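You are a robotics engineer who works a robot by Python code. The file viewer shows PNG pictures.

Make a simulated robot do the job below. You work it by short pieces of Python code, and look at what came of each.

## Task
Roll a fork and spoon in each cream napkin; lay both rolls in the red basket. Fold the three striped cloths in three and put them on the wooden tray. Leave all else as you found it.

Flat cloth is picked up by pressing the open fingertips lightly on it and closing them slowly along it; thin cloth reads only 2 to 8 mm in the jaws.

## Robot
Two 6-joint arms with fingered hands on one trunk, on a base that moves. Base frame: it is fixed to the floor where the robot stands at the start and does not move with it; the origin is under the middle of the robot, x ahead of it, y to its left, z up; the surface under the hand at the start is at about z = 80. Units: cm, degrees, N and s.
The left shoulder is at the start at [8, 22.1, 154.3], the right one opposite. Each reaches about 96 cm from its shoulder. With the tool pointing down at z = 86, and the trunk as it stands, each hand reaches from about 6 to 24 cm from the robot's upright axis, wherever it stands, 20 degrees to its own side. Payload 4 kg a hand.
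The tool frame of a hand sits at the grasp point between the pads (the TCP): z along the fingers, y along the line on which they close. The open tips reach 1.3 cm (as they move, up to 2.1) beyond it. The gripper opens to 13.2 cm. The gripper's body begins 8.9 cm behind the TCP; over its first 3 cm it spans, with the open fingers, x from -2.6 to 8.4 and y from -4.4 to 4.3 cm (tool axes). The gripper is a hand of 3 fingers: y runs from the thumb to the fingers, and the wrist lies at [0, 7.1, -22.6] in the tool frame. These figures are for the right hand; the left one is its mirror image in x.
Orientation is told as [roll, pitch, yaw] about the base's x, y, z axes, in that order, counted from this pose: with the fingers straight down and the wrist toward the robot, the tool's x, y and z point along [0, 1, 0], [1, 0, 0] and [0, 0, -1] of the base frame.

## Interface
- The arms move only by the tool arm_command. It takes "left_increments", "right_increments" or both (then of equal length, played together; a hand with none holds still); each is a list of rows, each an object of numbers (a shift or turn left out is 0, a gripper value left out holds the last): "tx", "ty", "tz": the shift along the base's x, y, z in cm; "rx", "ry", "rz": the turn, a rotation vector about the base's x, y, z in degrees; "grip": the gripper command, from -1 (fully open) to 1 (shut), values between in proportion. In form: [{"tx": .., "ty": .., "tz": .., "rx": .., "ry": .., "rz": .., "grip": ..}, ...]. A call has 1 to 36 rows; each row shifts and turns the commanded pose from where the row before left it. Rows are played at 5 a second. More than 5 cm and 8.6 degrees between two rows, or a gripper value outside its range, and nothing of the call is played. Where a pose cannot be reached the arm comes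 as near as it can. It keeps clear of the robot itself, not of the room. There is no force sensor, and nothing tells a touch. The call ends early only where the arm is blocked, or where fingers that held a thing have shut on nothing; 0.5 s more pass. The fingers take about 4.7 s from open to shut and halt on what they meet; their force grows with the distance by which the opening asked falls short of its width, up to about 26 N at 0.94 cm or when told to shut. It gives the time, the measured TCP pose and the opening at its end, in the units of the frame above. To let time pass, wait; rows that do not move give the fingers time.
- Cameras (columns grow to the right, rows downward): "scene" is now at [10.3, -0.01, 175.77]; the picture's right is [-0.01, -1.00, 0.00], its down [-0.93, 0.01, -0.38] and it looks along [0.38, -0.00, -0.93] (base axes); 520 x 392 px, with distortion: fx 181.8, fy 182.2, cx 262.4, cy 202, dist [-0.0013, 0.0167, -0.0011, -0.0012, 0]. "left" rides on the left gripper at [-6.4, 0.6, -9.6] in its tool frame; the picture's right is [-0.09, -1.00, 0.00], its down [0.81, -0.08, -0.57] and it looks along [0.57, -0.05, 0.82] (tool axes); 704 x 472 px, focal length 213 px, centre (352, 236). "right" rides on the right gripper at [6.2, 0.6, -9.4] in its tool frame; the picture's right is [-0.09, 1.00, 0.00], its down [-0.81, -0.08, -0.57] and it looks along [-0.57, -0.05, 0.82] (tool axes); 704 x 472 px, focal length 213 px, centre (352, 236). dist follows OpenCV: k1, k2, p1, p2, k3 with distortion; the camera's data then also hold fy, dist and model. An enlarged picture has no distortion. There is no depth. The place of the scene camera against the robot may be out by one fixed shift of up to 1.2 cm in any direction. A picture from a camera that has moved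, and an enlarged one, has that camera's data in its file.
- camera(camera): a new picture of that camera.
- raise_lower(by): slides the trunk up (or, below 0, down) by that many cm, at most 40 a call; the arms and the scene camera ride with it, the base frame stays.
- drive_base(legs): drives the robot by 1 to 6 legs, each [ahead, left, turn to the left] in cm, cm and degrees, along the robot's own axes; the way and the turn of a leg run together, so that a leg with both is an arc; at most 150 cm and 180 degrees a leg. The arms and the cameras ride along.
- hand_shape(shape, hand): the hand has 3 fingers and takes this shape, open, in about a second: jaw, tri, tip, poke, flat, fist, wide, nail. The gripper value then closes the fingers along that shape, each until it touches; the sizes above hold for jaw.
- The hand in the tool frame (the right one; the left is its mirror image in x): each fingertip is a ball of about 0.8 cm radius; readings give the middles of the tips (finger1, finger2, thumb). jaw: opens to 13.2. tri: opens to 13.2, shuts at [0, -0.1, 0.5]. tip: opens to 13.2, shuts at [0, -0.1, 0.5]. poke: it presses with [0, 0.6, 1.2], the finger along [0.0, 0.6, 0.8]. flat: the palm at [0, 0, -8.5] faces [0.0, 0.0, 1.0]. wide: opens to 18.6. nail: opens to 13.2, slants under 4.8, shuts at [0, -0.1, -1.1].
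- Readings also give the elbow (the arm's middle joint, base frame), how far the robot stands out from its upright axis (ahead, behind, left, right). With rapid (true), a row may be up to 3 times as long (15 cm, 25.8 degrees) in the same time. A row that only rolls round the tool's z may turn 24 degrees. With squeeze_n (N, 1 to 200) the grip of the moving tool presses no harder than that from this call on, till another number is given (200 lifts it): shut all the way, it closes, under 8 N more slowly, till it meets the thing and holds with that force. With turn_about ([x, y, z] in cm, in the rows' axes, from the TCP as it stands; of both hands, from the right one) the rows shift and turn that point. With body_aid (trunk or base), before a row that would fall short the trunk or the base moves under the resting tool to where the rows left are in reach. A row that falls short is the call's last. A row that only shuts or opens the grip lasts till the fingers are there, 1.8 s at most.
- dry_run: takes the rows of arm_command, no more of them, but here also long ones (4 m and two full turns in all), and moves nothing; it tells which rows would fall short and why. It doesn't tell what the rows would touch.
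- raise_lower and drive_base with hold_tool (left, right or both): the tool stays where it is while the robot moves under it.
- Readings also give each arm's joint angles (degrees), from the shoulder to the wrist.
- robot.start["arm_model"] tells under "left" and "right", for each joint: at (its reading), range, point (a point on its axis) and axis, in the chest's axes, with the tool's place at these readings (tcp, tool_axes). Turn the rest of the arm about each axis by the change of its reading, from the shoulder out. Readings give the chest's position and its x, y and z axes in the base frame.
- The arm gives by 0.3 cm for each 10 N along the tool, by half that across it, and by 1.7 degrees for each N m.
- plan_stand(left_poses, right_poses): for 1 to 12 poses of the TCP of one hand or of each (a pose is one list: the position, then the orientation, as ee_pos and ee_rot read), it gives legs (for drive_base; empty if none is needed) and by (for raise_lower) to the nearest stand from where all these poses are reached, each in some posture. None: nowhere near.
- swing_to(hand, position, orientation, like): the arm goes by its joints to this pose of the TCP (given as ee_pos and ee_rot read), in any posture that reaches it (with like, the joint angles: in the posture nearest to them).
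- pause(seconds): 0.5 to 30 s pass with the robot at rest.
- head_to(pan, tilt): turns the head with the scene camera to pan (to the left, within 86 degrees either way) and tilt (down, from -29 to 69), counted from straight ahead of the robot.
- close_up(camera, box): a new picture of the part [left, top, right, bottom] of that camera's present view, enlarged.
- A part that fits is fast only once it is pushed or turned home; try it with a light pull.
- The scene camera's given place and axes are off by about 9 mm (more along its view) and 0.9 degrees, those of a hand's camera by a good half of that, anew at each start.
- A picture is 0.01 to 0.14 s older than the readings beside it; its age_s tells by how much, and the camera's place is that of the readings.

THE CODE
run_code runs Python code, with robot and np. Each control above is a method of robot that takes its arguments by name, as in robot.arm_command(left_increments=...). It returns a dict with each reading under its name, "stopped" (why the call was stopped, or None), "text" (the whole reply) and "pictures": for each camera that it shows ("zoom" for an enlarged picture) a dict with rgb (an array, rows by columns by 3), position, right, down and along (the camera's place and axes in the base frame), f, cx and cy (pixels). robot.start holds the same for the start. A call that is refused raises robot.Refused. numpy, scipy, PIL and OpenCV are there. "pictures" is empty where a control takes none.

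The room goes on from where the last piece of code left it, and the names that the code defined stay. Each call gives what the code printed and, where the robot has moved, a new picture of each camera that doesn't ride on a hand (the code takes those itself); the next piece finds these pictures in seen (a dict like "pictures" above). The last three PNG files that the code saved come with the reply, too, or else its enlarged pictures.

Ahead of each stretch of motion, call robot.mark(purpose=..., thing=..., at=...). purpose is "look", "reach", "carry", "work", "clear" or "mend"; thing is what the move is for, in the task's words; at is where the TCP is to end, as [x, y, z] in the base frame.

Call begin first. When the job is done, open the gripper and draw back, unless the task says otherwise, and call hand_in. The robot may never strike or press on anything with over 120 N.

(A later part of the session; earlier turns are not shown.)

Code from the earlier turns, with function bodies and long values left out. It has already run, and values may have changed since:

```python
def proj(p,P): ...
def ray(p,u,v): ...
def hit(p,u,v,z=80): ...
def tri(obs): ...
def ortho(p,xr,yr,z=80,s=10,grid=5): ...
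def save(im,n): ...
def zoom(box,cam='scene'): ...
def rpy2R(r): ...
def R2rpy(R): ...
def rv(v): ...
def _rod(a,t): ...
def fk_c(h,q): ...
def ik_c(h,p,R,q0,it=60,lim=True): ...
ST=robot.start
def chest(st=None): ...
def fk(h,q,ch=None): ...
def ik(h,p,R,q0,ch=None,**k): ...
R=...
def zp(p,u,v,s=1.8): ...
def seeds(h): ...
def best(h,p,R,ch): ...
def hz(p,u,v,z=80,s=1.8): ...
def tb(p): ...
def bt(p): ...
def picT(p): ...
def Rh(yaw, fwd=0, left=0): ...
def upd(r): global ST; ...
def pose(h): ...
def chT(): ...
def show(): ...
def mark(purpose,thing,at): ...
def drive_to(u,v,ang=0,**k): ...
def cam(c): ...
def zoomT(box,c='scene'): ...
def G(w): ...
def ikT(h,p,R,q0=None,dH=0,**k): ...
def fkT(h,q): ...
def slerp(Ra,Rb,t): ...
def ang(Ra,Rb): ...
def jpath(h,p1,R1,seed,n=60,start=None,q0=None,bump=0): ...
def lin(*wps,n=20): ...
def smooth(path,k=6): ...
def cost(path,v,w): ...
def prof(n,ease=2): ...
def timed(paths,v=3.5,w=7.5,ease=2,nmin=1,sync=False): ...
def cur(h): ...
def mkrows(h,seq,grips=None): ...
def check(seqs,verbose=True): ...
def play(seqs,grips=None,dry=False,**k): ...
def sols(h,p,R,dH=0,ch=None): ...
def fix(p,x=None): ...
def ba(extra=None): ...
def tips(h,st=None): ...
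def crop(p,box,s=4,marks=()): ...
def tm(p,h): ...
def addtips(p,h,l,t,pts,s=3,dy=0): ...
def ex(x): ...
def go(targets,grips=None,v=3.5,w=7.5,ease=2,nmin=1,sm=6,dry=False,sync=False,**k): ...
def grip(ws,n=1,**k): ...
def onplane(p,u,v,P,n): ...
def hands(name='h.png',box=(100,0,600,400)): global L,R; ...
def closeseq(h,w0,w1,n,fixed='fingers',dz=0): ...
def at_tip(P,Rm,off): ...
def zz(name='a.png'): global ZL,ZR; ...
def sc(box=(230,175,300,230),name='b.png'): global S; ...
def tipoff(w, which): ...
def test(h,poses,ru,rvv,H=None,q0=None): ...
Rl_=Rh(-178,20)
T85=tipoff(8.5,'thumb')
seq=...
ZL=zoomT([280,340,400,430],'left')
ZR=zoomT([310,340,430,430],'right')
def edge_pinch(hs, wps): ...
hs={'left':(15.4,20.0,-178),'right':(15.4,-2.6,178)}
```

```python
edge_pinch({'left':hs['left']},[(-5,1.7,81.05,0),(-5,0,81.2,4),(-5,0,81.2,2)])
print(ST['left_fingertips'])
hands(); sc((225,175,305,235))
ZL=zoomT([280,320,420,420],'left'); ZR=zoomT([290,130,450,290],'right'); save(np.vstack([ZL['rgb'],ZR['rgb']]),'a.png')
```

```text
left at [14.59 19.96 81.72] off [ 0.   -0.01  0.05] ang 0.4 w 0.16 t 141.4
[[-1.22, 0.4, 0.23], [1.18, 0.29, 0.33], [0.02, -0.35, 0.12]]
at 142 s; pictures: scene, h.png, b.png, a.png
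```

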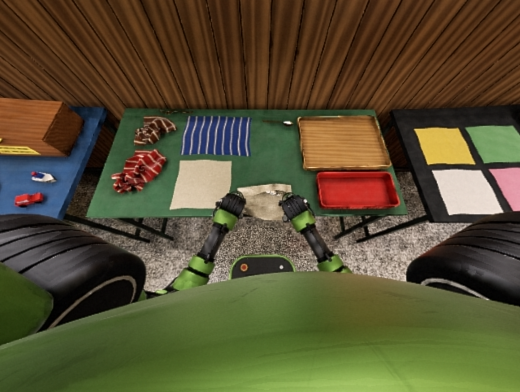

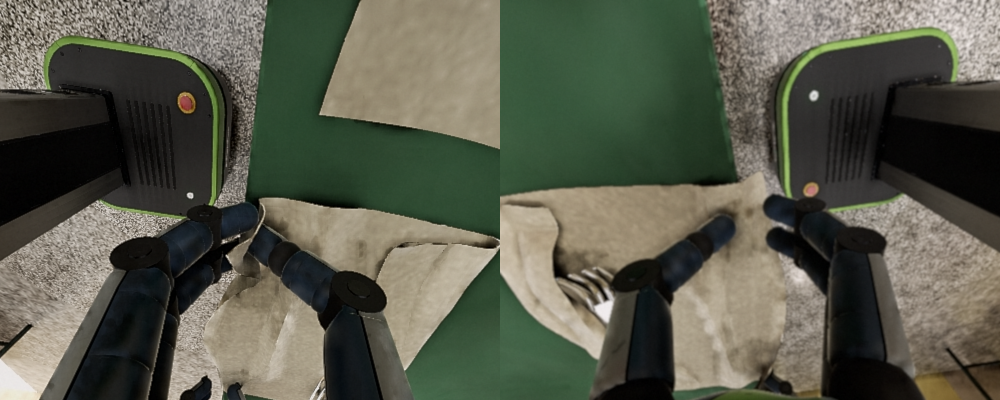

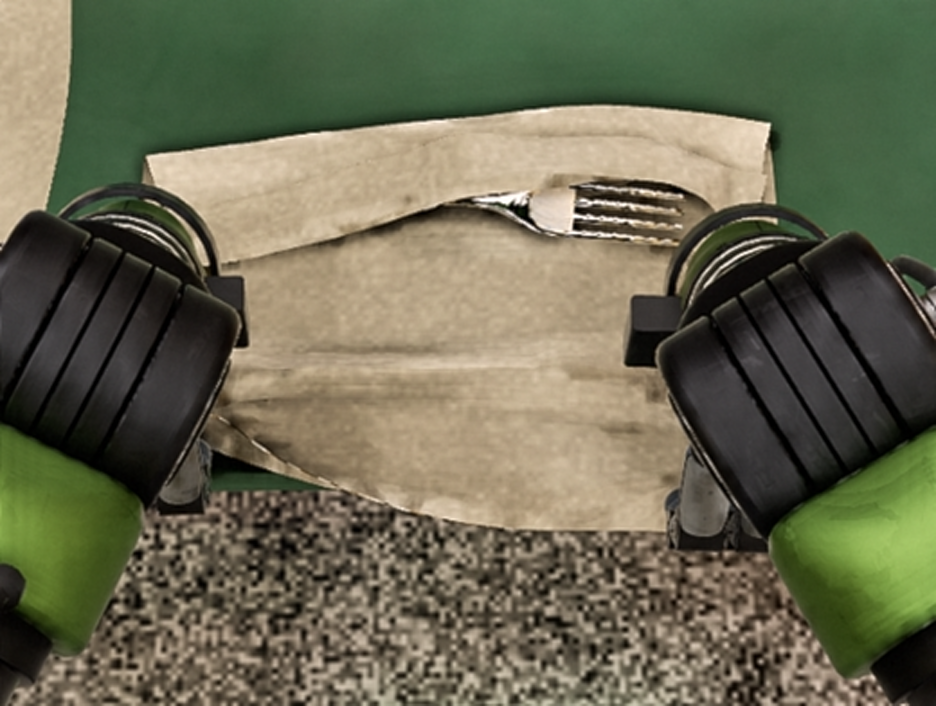

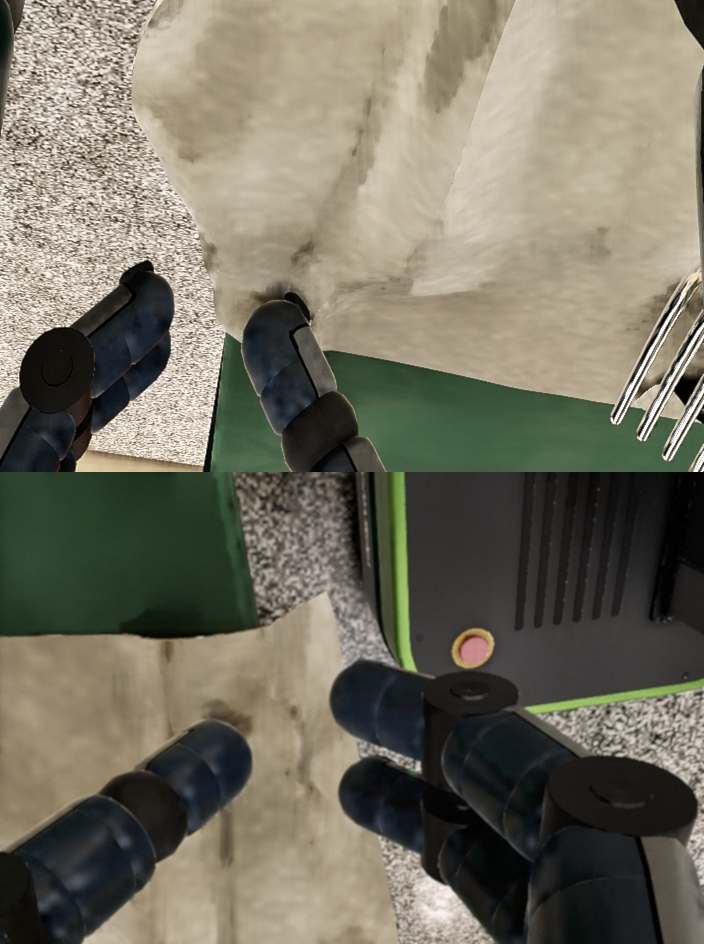

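```python
print(tri([(fix(ZR),326,594-472),(fix(ZL),224,335)]))
print(tri([(fix(ZR),326,594-472),(fix(ZL),214,312)]))
for z in (78,78.5,79,79.5): print(z,np.round(hit(fix(ZR),326,122,z),2),np.round(hit(fix(ZR),365,300,z),2),np.round(hit(fix(ZL),205,260,z),2),np.round(hit(fix(ZL),222,330,z),2))
```

```text
(array([13.37163666, -5.58329396, 80.43985842]), [0.7491390788305436, 0.7491390788305421])
(array([13.16604841, -5.43200314, 79.9801427 ]), [0.5808437814786148, 0.5808437814786147])
78 [12.42 -4.75 78.  ] [11.81  0.43 78.  ] [13.16 -7.2  78.  ] [ 13.94 -12.17  78.  ]
78.5 [12.46 -4.92 78.5 ] [11.87  0.08 78.5 ] [13.21 -5.94 78.5 ] [ 13.96 -10.72  78.5 ]
79 [12.5  -5.09 79.  ] [11.93 -0.27 79.  ] [13.27 -4.67 79.  ] [13.99 -9.27 79.  ]
79.5 [12.54 -5.26 79.5 ] [11.99 -0.61 79.5 ] [13.32 -3.41 79.5 ] [14.01 -7.82 79.5 ]
at 142 s; pictures: none, as the robot has not moved
```

```python
def ft_pose(F,T,v,yaw):
    # F,T: (u,z) of finger and thumb tip centres
    d=np.array(T,float)-np.array(F,float); span=np.linalg.norm(d); th=np.degrees(np.arctan2(d[1]-0.1,d[0])); w=max(0,span-1.7)
    return at_tip([T[0],v,T[1]],Rh(yaw,th),tipoff(w,'thumb')),w
def ft_move(spec,ns):
    # spec: {hand:(v,yaw,[(F,T),...])}, ns rows per leg
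    seq={};ws={}
    for h,(v,yaw,W) in spec.items():
        seq[h]=[];ws[h]=[]
        for a,b,n in zip(W[:-1],W[1:],ns):
            for t in np.linspace(0,1,n+1)[1:]:
                P,w=ft_pose(np.array(a[0])*(1-t)+np.array(b[0])*t,np.array(a[1])*(1-t)+np.array(b[1])*t,v,yaw); seq[h].append(P); ws[h].append(w)
    assert check(seq,False)
    return play(seq,ws)
mark('mend','cream napkin',[14.6,-2.6,81.7])
ft_move({'right':(-2.6,178,[((12.05,81.25),(15.4,81.05)),((11.8,81.0),(15.6,80.85)),((10.6,80.9),(17.2,80.75)),((10.4,80.3),(17.2,81.3)),((10.8,77.7),(17.2,81.3))])},[2,6,2,4])
print(tips('right'))
hands()
ZL=zoomT([280,320,420,420],'left'); ZR=zoomT([270,130,470,290],'right'); save(np.vstack([ZL['rgb'],ZR['rgb']]),'a.png')
```

```text
right at [13.82 -2.46 79.89] off [ 0.03  0.01 -0.  ] ang 0.3 w 5.57 t 144.9
[[10.87963246 -3.5371207  77.73161695]
 [10.99248952 -1.14944528 77.76110238]
 [17.31023801 -2.61080741 81.23251056]]
at 145 s; pictures: scene, h.png, a.png
```

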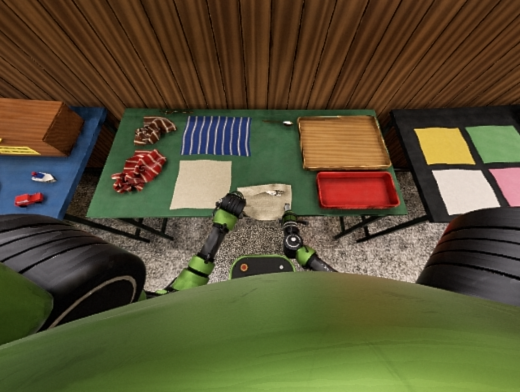

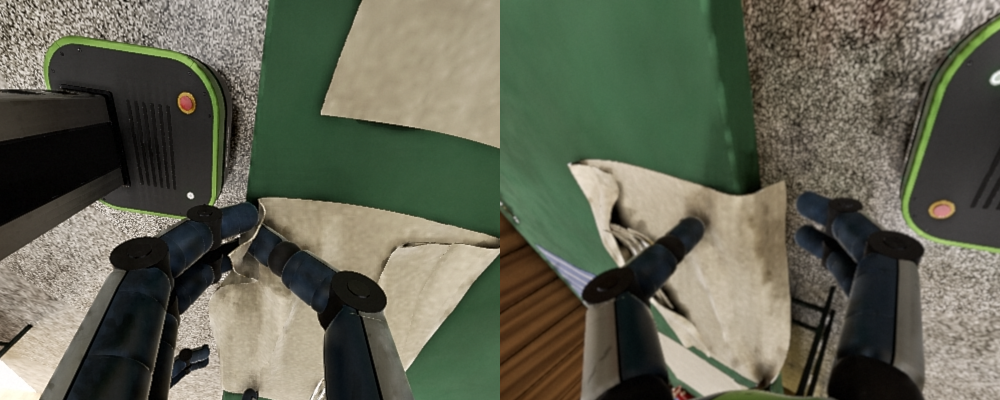

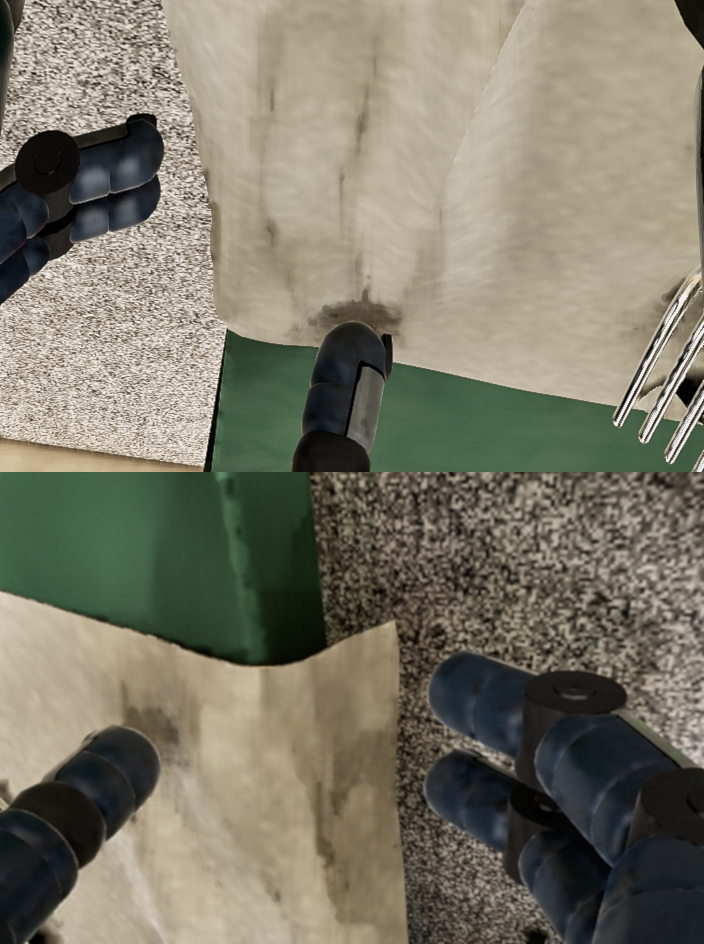

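```python
for z in (76.5,77,77.5,78,78.5,79): print(z,np.round(hit(fix(ZR),395,149,z),2),np.round(hit(fix(ZR),400,320,z),2),'| table lower edge',np.round(hit(fix(ZR),315,40,z),2), np.round(hit(fix(ZL),200,150,z),2))
print(np.round(hit(fix(ZR),232,40,80.05),2))
```

```text
76.5 [12.87 -4.31 76.5 ] [12.86  0.37 76.5 ] | table lower edge [14.61 -6.58 76.5 ] [12.51 -3.73 76.5 ]
77 [12.66 -4.52 77.  ] [12.65 -0.03 77.  ] | table lower edge [14.33 -6.7  77.  ] [12.58 -2.71 77.  ]
77.5 [12.45 -4.74 77.5 ] [12.45 -0.43 77.5 ] | table lower edge [14.06 -6.82 77.5 ] [12.65 -1.69 77.5 ]
78 [12.24 -4.95 78.  ] [12.24 -0.83 78.  ] | table lower edge [13.78 -6.94 78.  ] [12.71 -0.67 78.  ]
78.5 [12.03 -5.16 78.5 ] [12.03 -1.23 78.5 ] | table lower edge [13.5  -7.06 78.5 ] [12.78  0.35 78.5 ]
79 [11.83 -5.37 79.  ] [11.82 -1.63 79.  ] | table lower edge [13.22 -7.18 79.  ] [12.84  1.38 79.  ]
[14.17 -7.43 80.05]
at 145 s; pictures: none, as the robot has not moved
```

```python
ft_move({'right':(-2.4,178,[((10.8,77.7),(17.2,81.3)),((10.9,76.1),(17.8,81.5)),((13.1,76.1),(19,81.5)),((13.0,76.9),(18.6,81.5)),((12.6,77.7),(17.8,81.4)),((12.6,79.5),(16.4,81.4)),((12.6,81.1),(15.6,81.3))])},[3,3,2,2,4,4])
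print(tips('right'))
hands(); zz()
```

```text
right at [14.01 -2.35 81.67] off [-0.07  0.    0.02] ang 0.3 w 1.22 t 150.0
[[12.61106627 -3.57135915 81.12789543]
 [12.60364956 -1.10935074 81.17848803]
 [15.54349965 -2.39320203 81.31599186]]
at 150 s; pictures: scene, h.png, a.png
```

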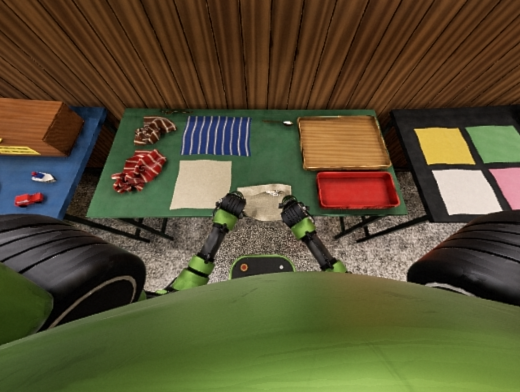

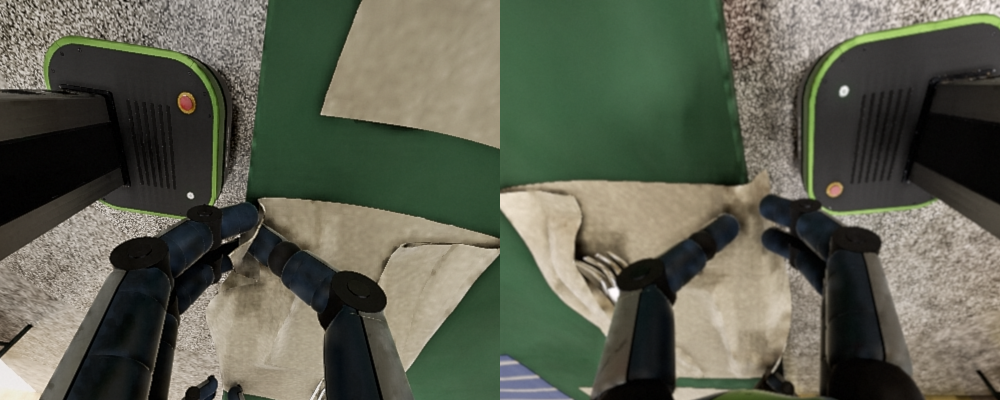

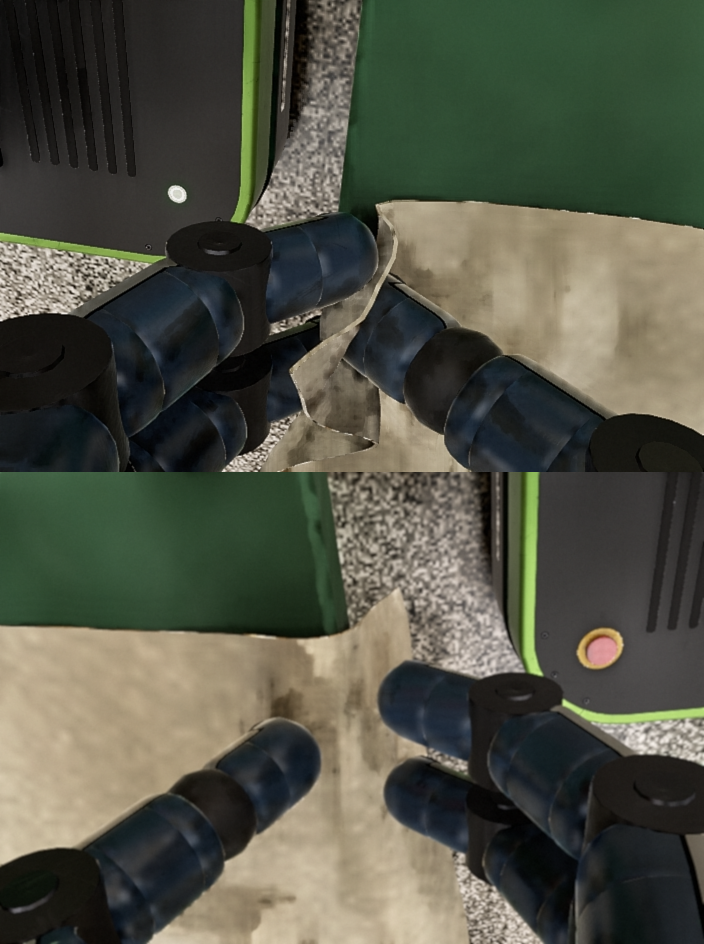

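```python
ft_move({'right':(-2.2,178,[((12.6,81.1),(15.6,81.3)),((10.6,80.3),(16.2,81.5)),((10.8,76.3),(17.5,81.5)),((13.1,76.3),(18.5,81.5)),((12.9,77.2),(17.8,81.3)),((12.6,77.9),(17,81.1)),((12.55,78.9),(15.6,80.95))])},[5,6,3,2,2,4])
print(tips('right'))
hands()
ZL=zoomT([280,320,420,420],'left'); ZR=zoomT([270,130,470,290],'right'); save(np.vstack([ZL['rgb'],ZR['rgb']]),'a.png')
```

```text
right at [13.66 -2.11 80.54] off [-0.17  0.02  0.24] ang 0.2 w 1.24 t 154.9
[[13.00376411 -3.31680836 79.81797449]
 [13.01254159 -0.87437333 79.76665133]
 [14.36318663 -2.09948248 80.89490908]]
at 155 s; pictures: scene, h.png, a.png
```

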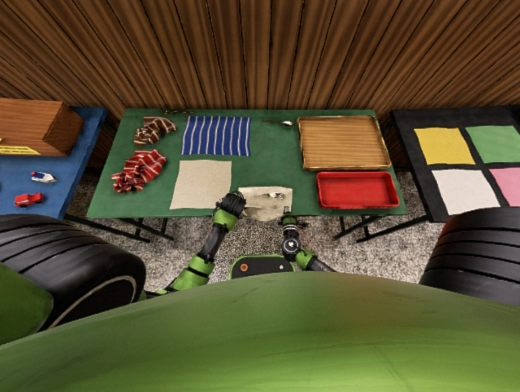

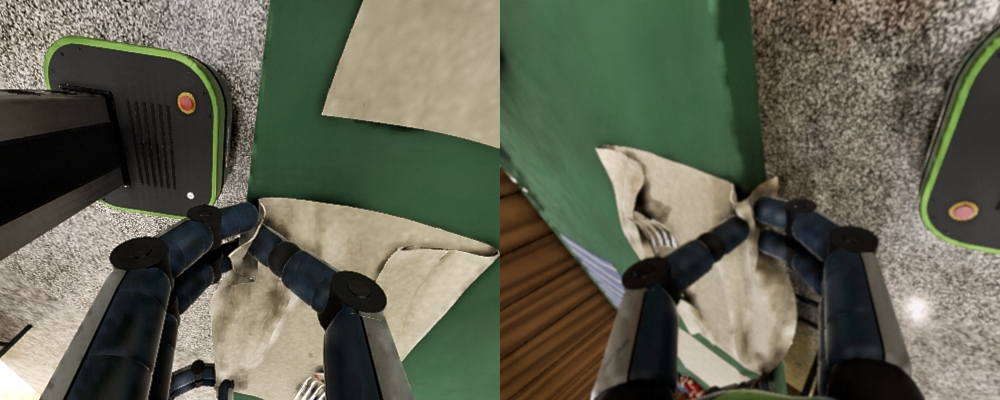

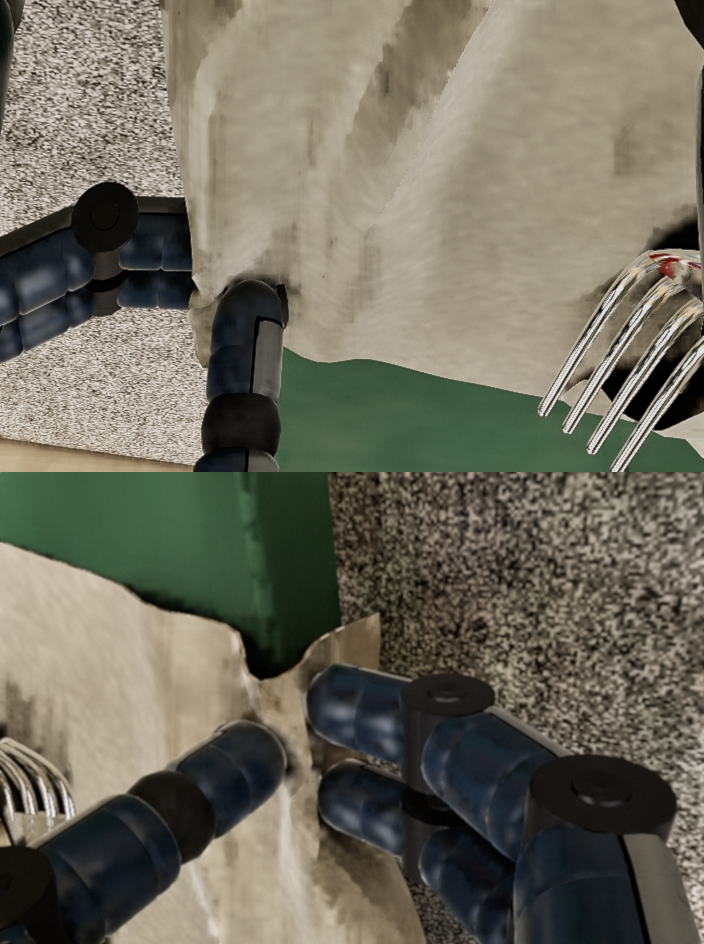

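```python
p,Rm=cur('right')
play({'right':[(p+np.array([-0.1,0,0.25])*(i+1),Rm) for i in range(4)]},{'right':0})
print(ST['right_fingertips'])
mark('work','cream napkin',[31,-3.5,82])
go({'right':[([15.0,-2.6,84.5],Rh(178,10))],'left':[([14.8,20.0,85.5],Rh(-178,0))]},v=0.9,w=5,ease=1)
hands(); zz(); sc((225,175,305,235))
```

```text
right at [13.34 -2.15 81.31] off [-0.1  -0.01  0.01] ang 0.1 w 0.48 t 157.0
[[1.25, 0.72, 0.27], [-1.24, 0.71, 0.25], [0.0, -0.33, 0.09]]
right at [14.91 -2.56 84.53] off [-0.09  0.04  0.03] ang 0.3 w 0.37 t 158.8
left at [14.76 19.98 85.53] off [-0.04 -0.02  0.03] ang 0.2 w 0.16 t 158.8
at 159 s; pictures: scene, h.png, a.png, b.png
```

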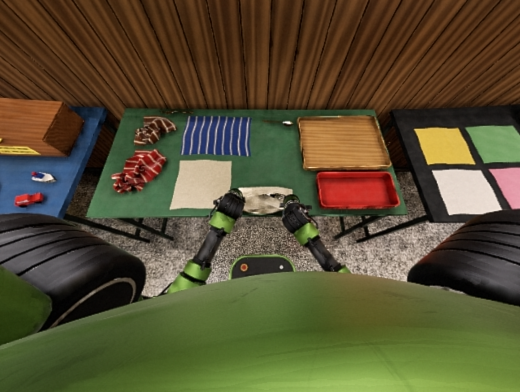

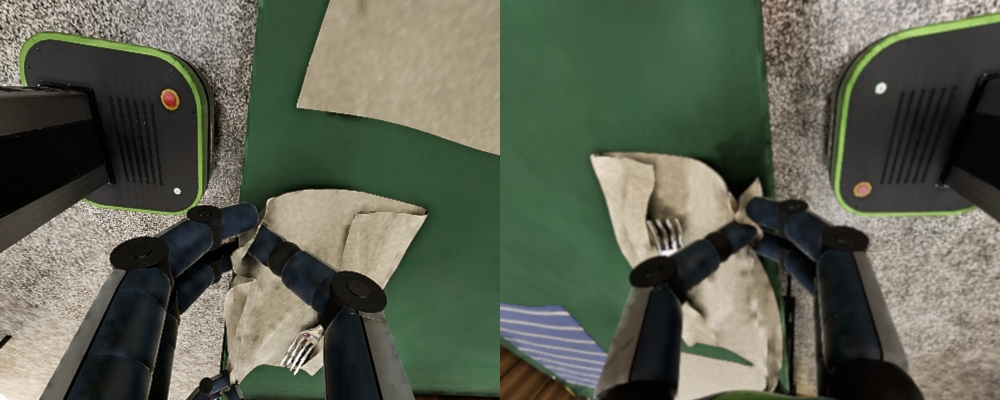

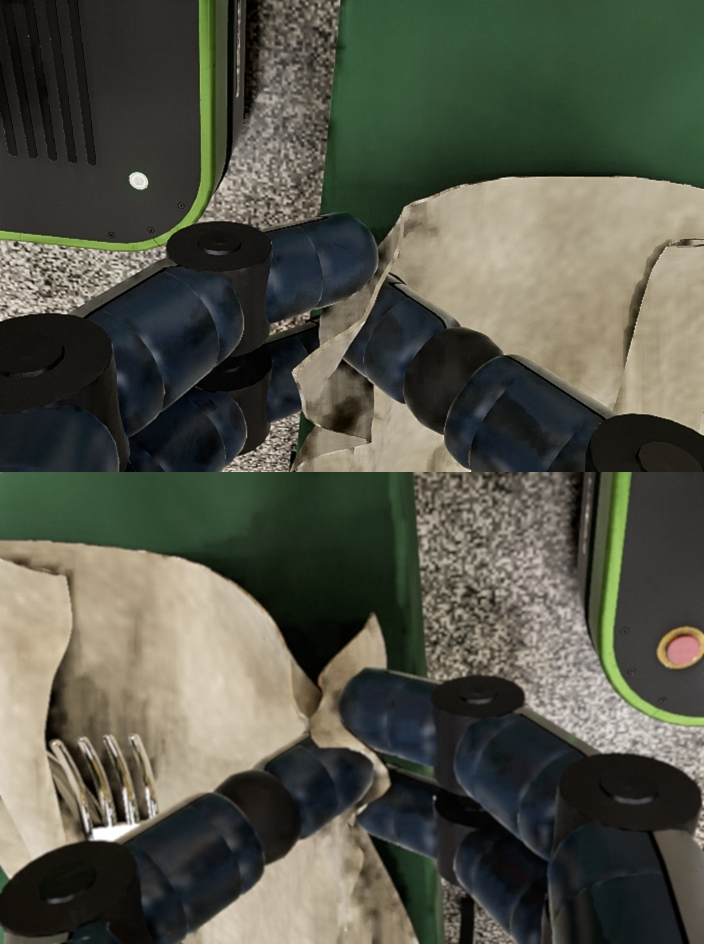

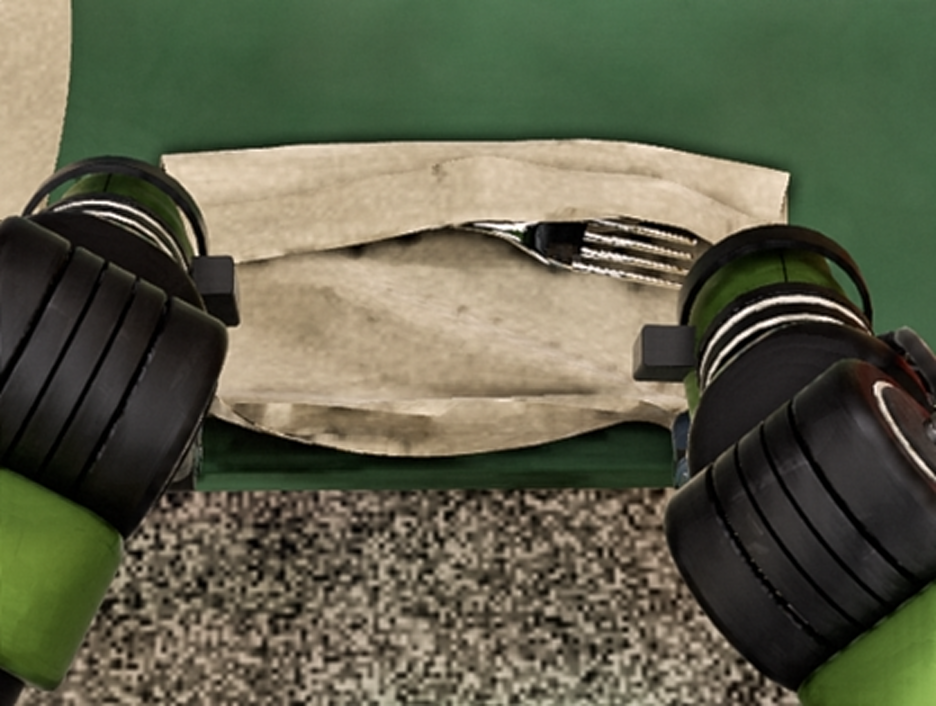

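```python
save(ortho(fix(S),(10,36),(-10,28),z=81,s=24,grid=2),'a.png')
go({'right':[([18,-3,87.8],Rh(177,0)),([23,-3.6,89.2],Rh(176,-12))],'left':[([18,20.2,89.5],Rh(-177,-6)),([24,20.2,91.3],Rh(-176,-14))]},v=1.2,w=5,ease=1)
hands(); sc((225,175,305,235))
```

```text
right at [22.93 -3.43 89.33] off [-0.07  0.17  0.13] ang 0.4 w 0.37 t 161.6
left at [23.92 20.01 91.33] off [-0.08 -0.19  0.03] ang 0.4 w 0.16 t 161.6
at 162 s; pictures: scene, a.png, h.png, b.png
```

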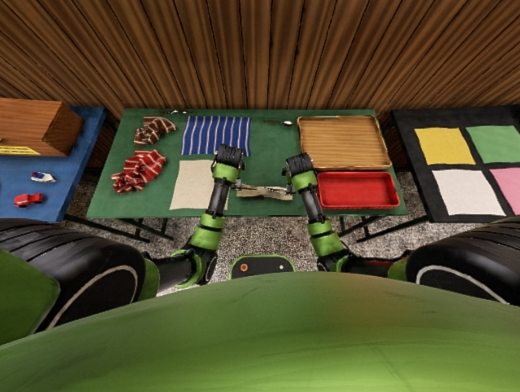

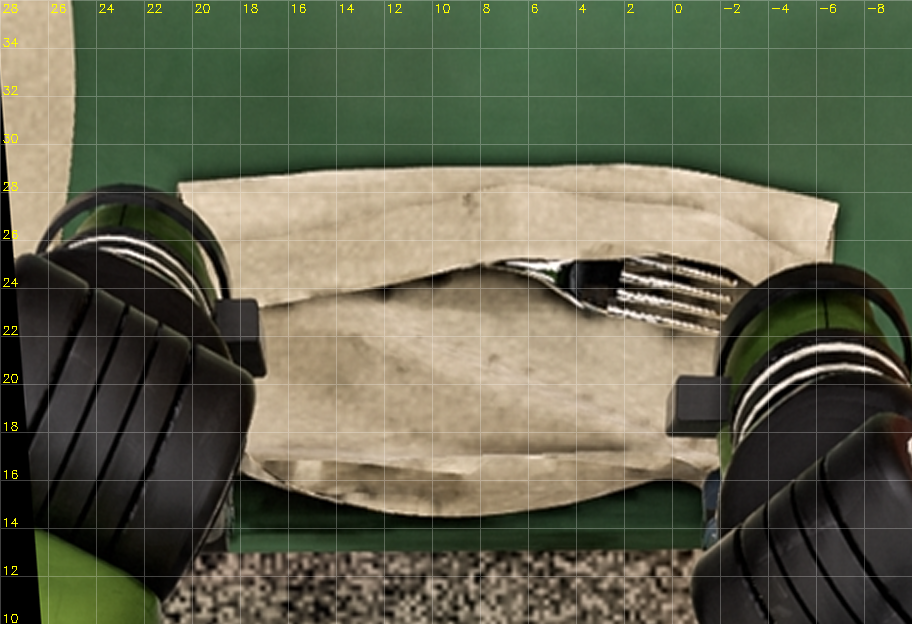

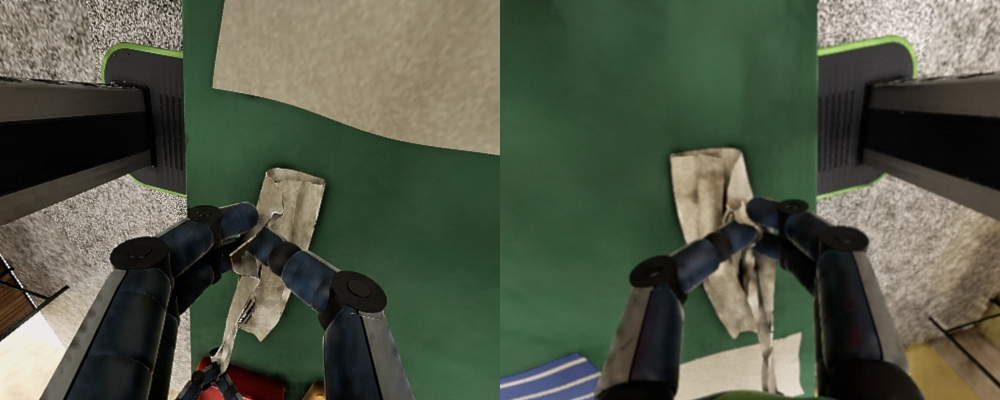

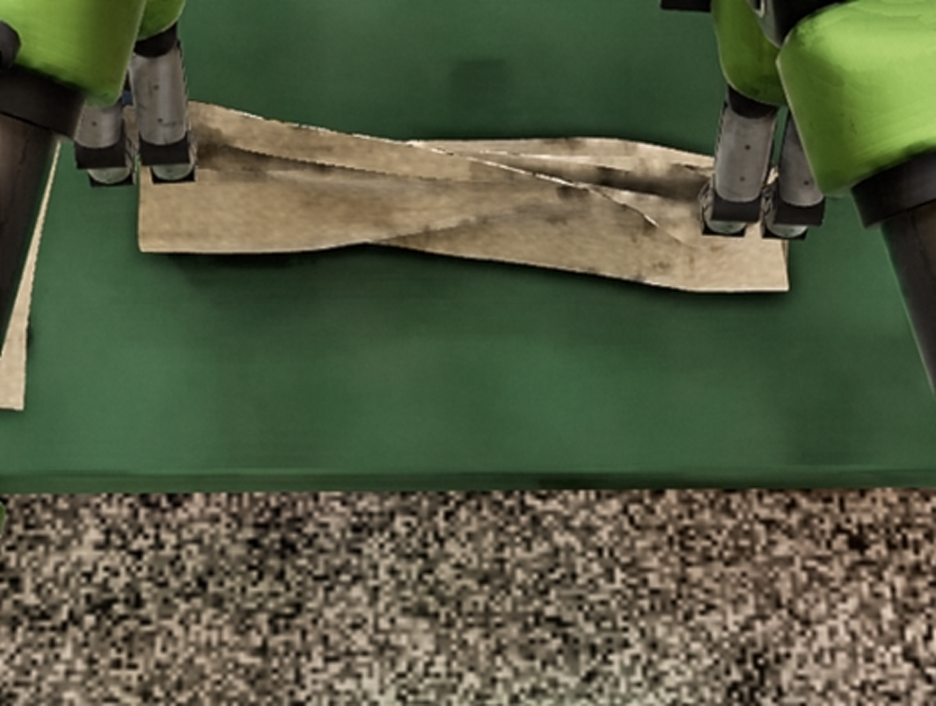

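```python
tg={'right':[([28,-3.4,86.8],Rh(175,-26)),([30.5,-3.3,83.4],Rh(175,-36))],'left':[([30.3,19.7,87.6],Rh(-175,-26)),([33.0,19.7,83.0],Rh(-175,-36))]}
sq=go(tg,v=1.1,w=5,ease=1,dry=True)
play(sq)
hands(); sc((225,165,305,225)); zz()
```

```text
right n 13 err 0.00 margin 8.9 jump 5.7 [ -12.   28.    0.   55.   -4.  -80. -163.] zmin 83.4
left n 13 err 0.00 margin 7.9 jump 7.8 [ -11.   34.    0.   44.   -4.  -75. -164.] zmin 83.0
right at [30.42 -3.25 83.48] off [-0.08  0.05  0.08] ang 0.3 w 0.37 t 164.7
left at [32.95 19.64 83.08] off [-0.05 -0.06  0.08] ang 0.4 w 0.16 t 164.7
at 165 s; pictures: scene, h.png, b.png, a.png
```

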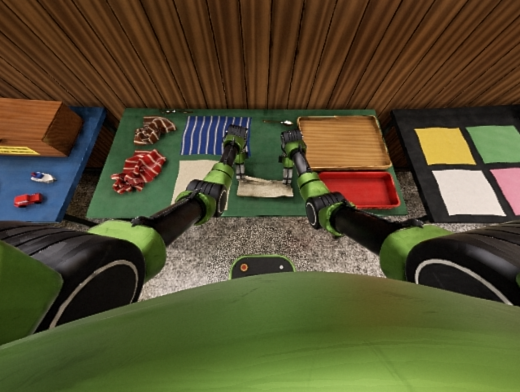

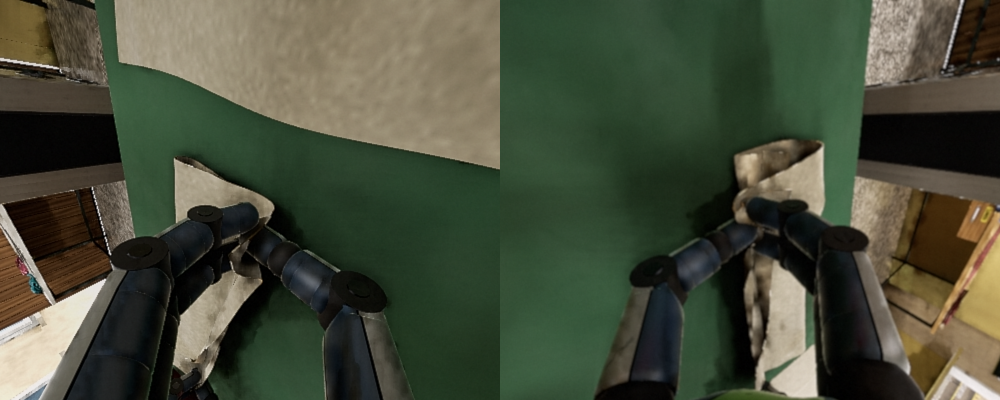

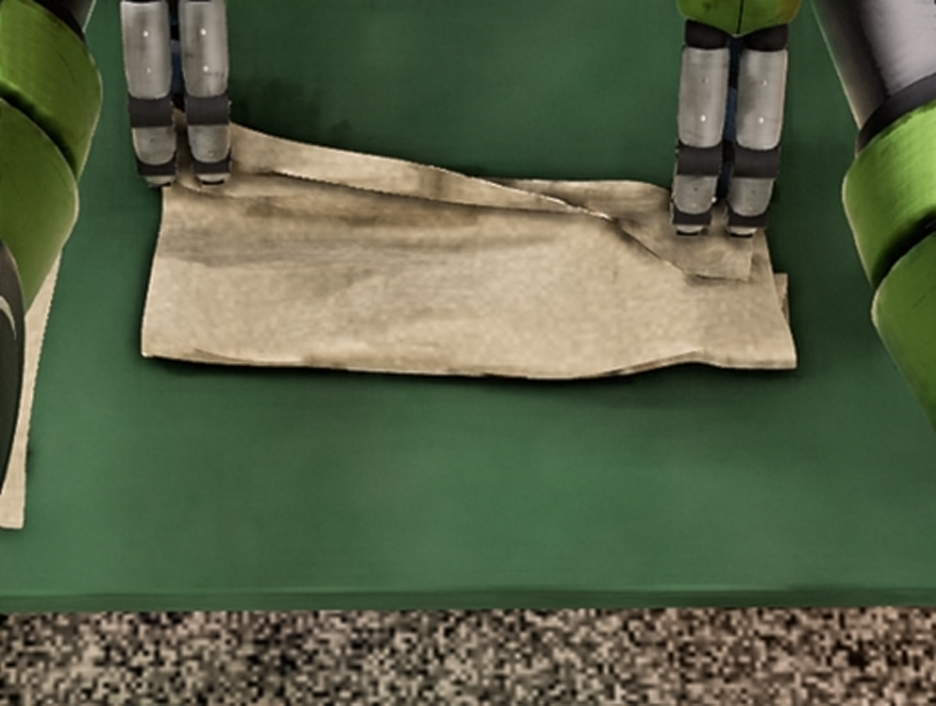

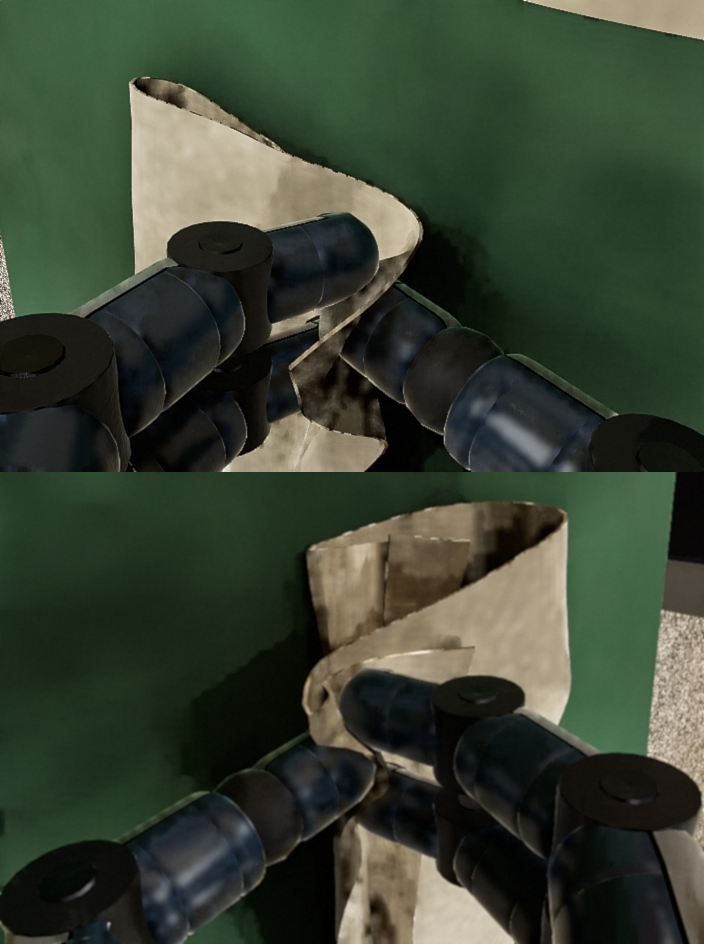

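```python
ZL=zoomT([250,230,430,410],'left'); ZR=zoomT([280,240,440,410],'right'); save(np.vstack([ZL['rgb'],ZR['rgb']]),'a.png')
sc((236,170,282,204))
```

```text
at 165 s; pictures: a.png, b.png
```

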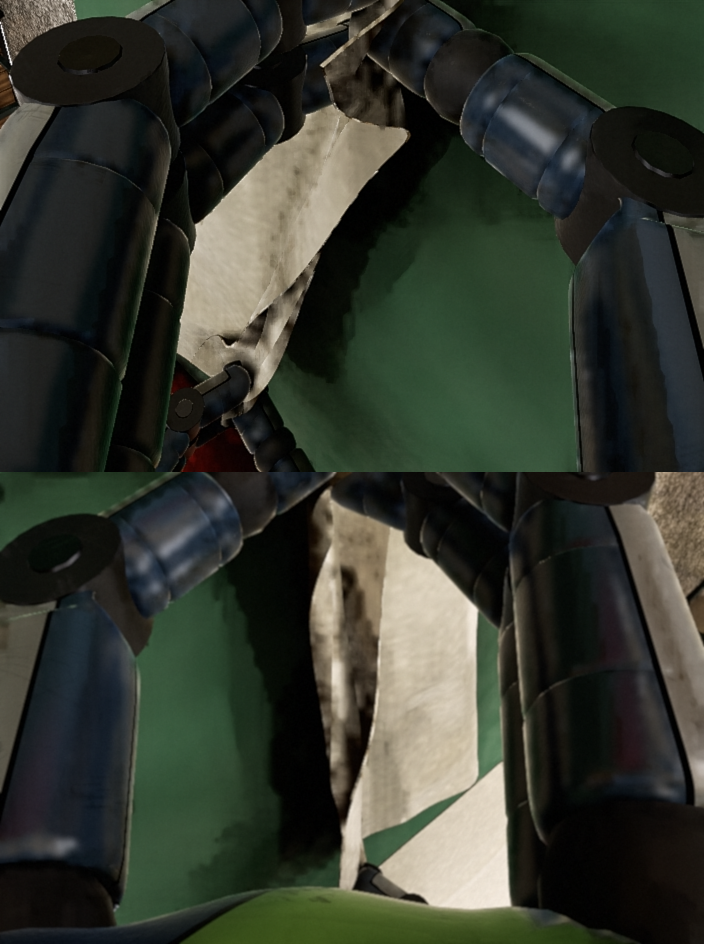

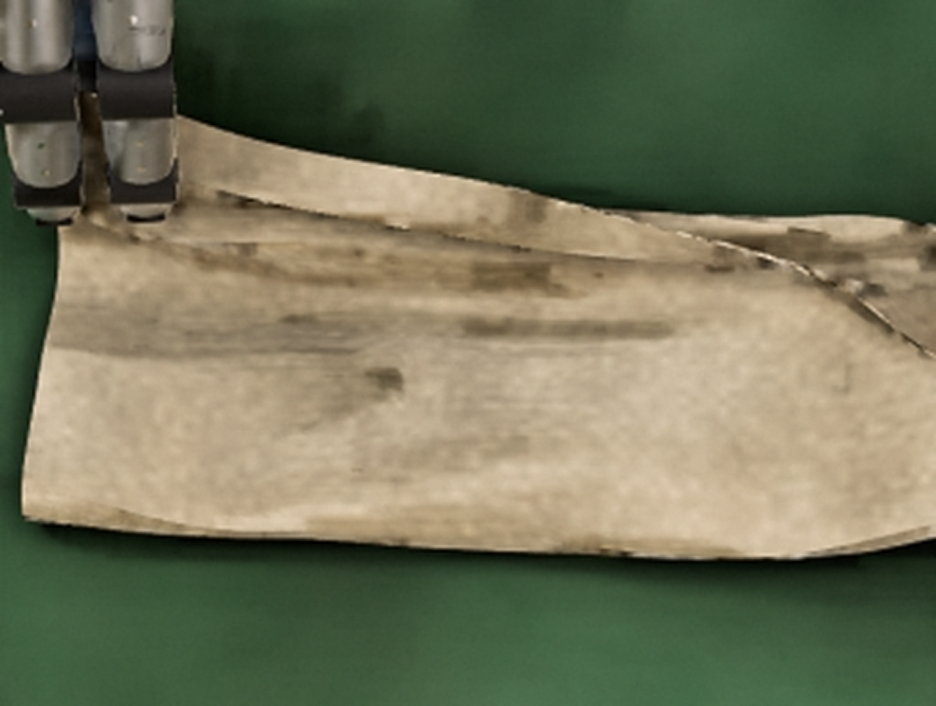

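```python
go({'right':[([33.0,-3.4,83.0],Rh(175,-38))],'left':[([34.8,19.7,82.6],Rh(-175,-38))]},v=0.5,w=5,ease=1)
hands(); sc((225,165,305,225)); save(ortho(fix(S),(16,42),(-10,28),z=81,s=24,grid=2),'a.png'); show()
```

```text
right at [33.03 -3.35 83.07] off [0.03 0.05 0.07] ang 0.4 w 0.37 t 166.6
left at [34.88 19.65 82.62] off [ 0.08 -0.05  0.02] ang 0.6 w 0.16 t 166.6
left [34.88 19.65 82.62] [  -3.5  -37.4 -174.1] w 0.16 jaw q [-10.8, 39.9, 0.0, 32.5, -3.6, -70.6, -164.5]
right [33.03 -3.35 83.07] [  3.6 -37.5 174. ] w 0.37 jaw q [-11.5, 33.7, 0.0, 44.5, -3.6, -76.4, -163.8]
robot [-22.9   7.7] 0.3 H 145.26 t 166.6
at 167 s; pictures: scene, h.png, b.png, a.png
```

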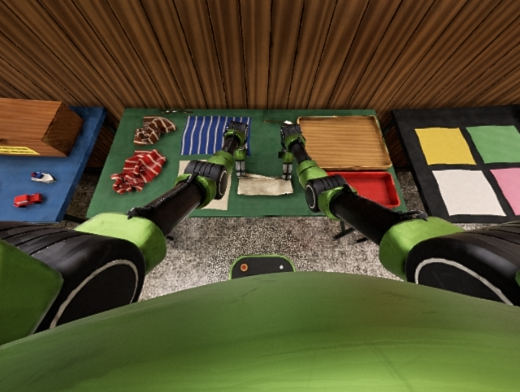

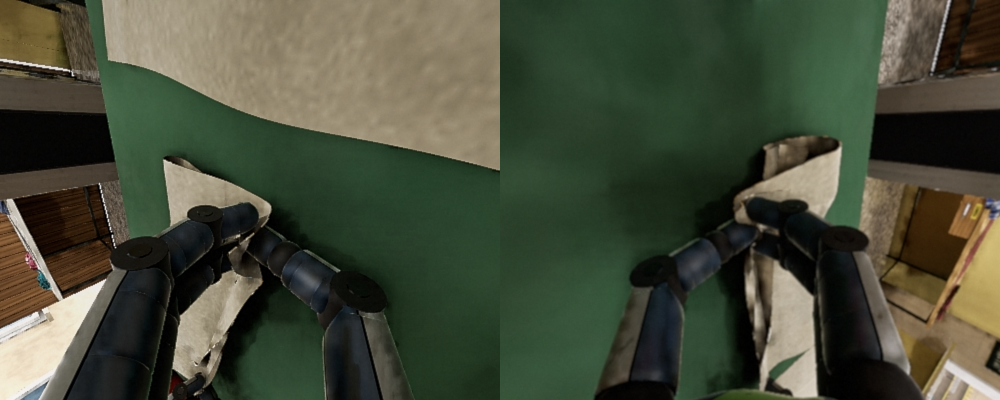

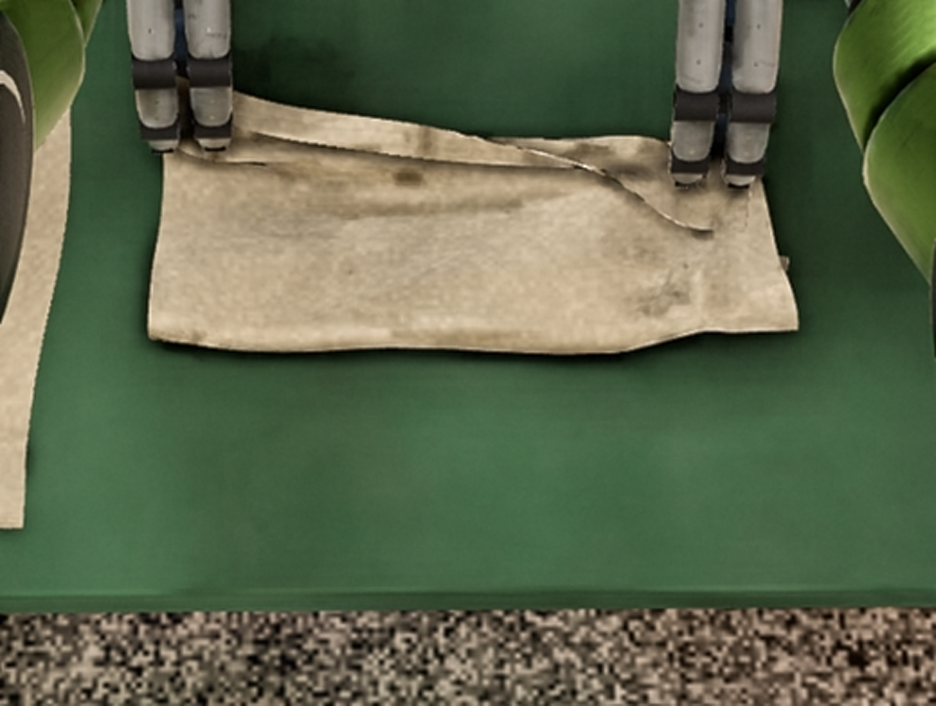

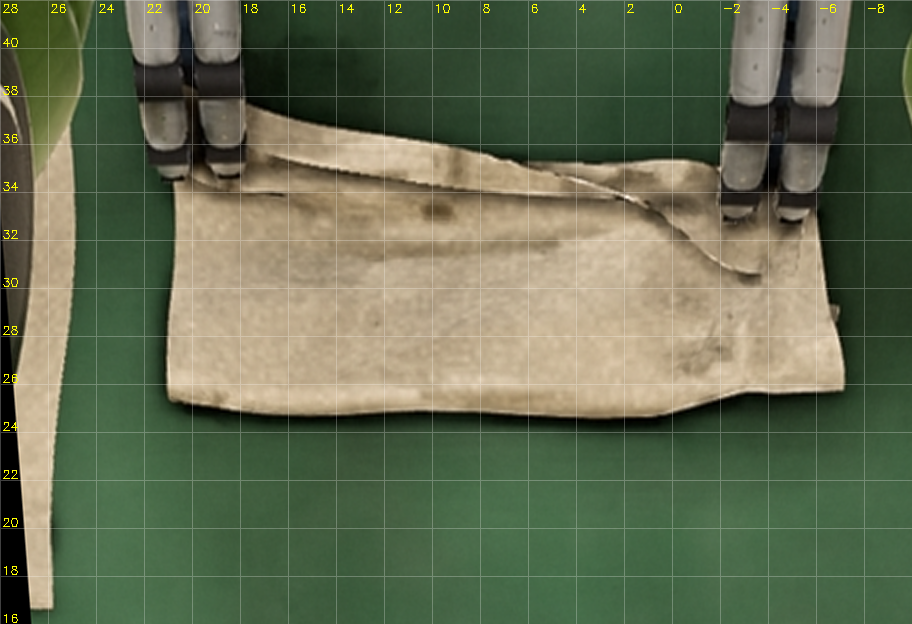

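```python
mark('clear','cream napkin',[37,-4,88])
p,Rm=cur('right')
play({'right':[(p+np.array([0.15,0,0.12])*(i+1),Rm) for i in range(4)]},{'right':[0.8,1.4,2.0,2.2]})
go({'right':[([37,-4.5,85],Rm),([37,-5,89],Rh(175,-20))]},v=1.0,w=5,ease=1)
hands(); sc((225,165,305,225))
```

```text
right at [33.56 -3.43 83.52] off [-0.04 -0.03  0.04] ang 0.5 w 2.16 t 168.4
right at [36.87 -5.03 89.11] off [-0.13 -0.03  0.11] ang 0.1 w 2.16 t 170.8
at 171 s; pictures: scene, h.png, b.png
```

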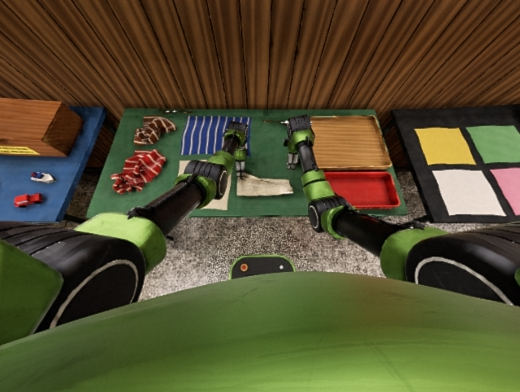

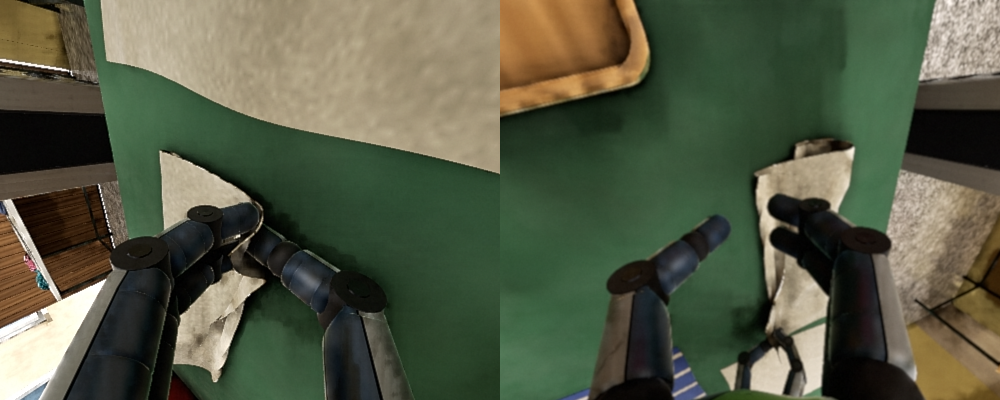

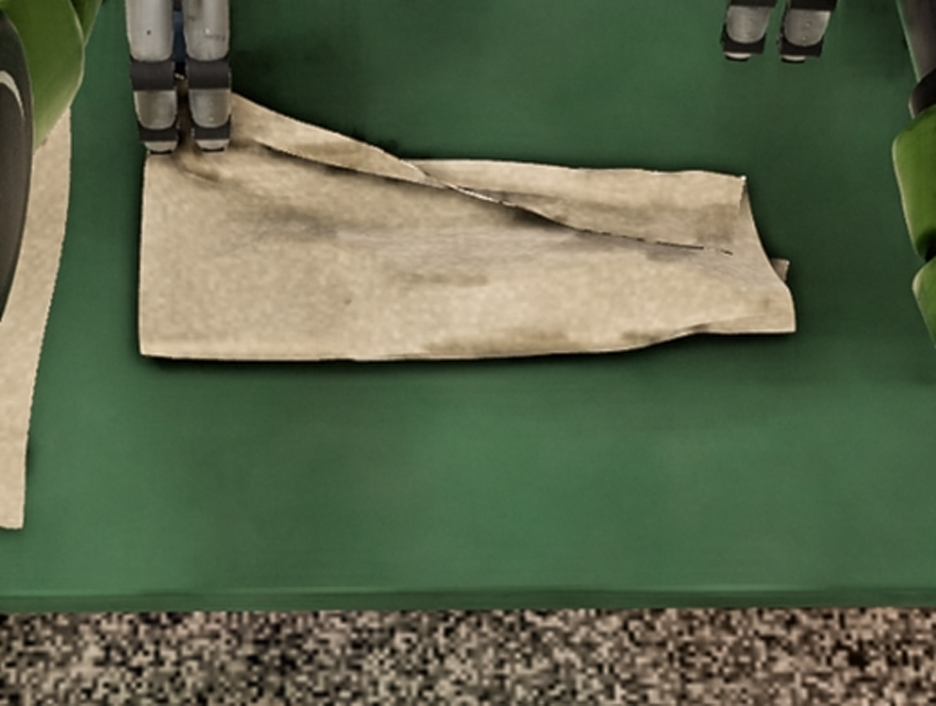

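```python
def fing(P,yaw,th,w): return at_tip(P,Rh(yaw,th),tipoff(w,'fingers'))
print(tips('left'))
sq=go({'right':[([30,-21,93],Rh(155,0))]},dry=True,v=2.5,w=5)
n=len(sq['right']); F0=tips('left')[:2].mean(0)
sl=[];wl=[]
for t in np.linspace(0,1,n+1)[1:]:
    w=3.0*t; sl.append(fing(F0*(1-t)+np.array([34.5,19.2,81.7])*t,-175,-38+30*t,w)); wl.append(w)
sq['left']=sl; check(sq)
test('left',[fing([33.3,-4,81.5],-180,-8,3.0)],-22.9,7.7)
mark('work','cream napkin',[35.5,-4,82])
play(sq,{'left':wl})
hands(); sc((225,165,305,225)); save(ortho(fix(S),(16,42),(-10,28),z=80.8,s=24,grid=2),'a.png')
```

```text
[[34.33323674 20.90691031 82.64244498]
 [34.51644923 18.52446569 82.37320374]
 [35.19731554 19.78325171 82.18064505]]
right n 10 err 0.01 margin 7.7 jump 5.8 [   6.    2.    0.  107.  -13.  -71. -161.] zmin 89.2
right n 10 err 0.01 margin 7.7 jump 5.8 [   6.    2.    0.  107.  -13.  -71. -161.] zmin 89.2
left n 10 err 0.01 margin 8.1 jump 8.0 [ -13.   18.    0.   69.  -12.  -57. -158.] zmin 81.9
left [35.7 -4.  81.7] e 0.00 mg 35 [ -36.   37.    0.   37.  -24.  -50. -133.] elbow [  6.  15. 118.] wrist [ 32.  -4. 105.]
right at [ 29.91 -21.09  93.06] off [-0.09 -0.09  0.06] ang 0.3 w 2.16 t 173.6
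left at [36.9  19.43 81.92] off [0.01 0.02 0.05] ang 0.3 w 3.04 t 173.6
at 174 s; pictures: scene, h.png, b.png, a.png
```

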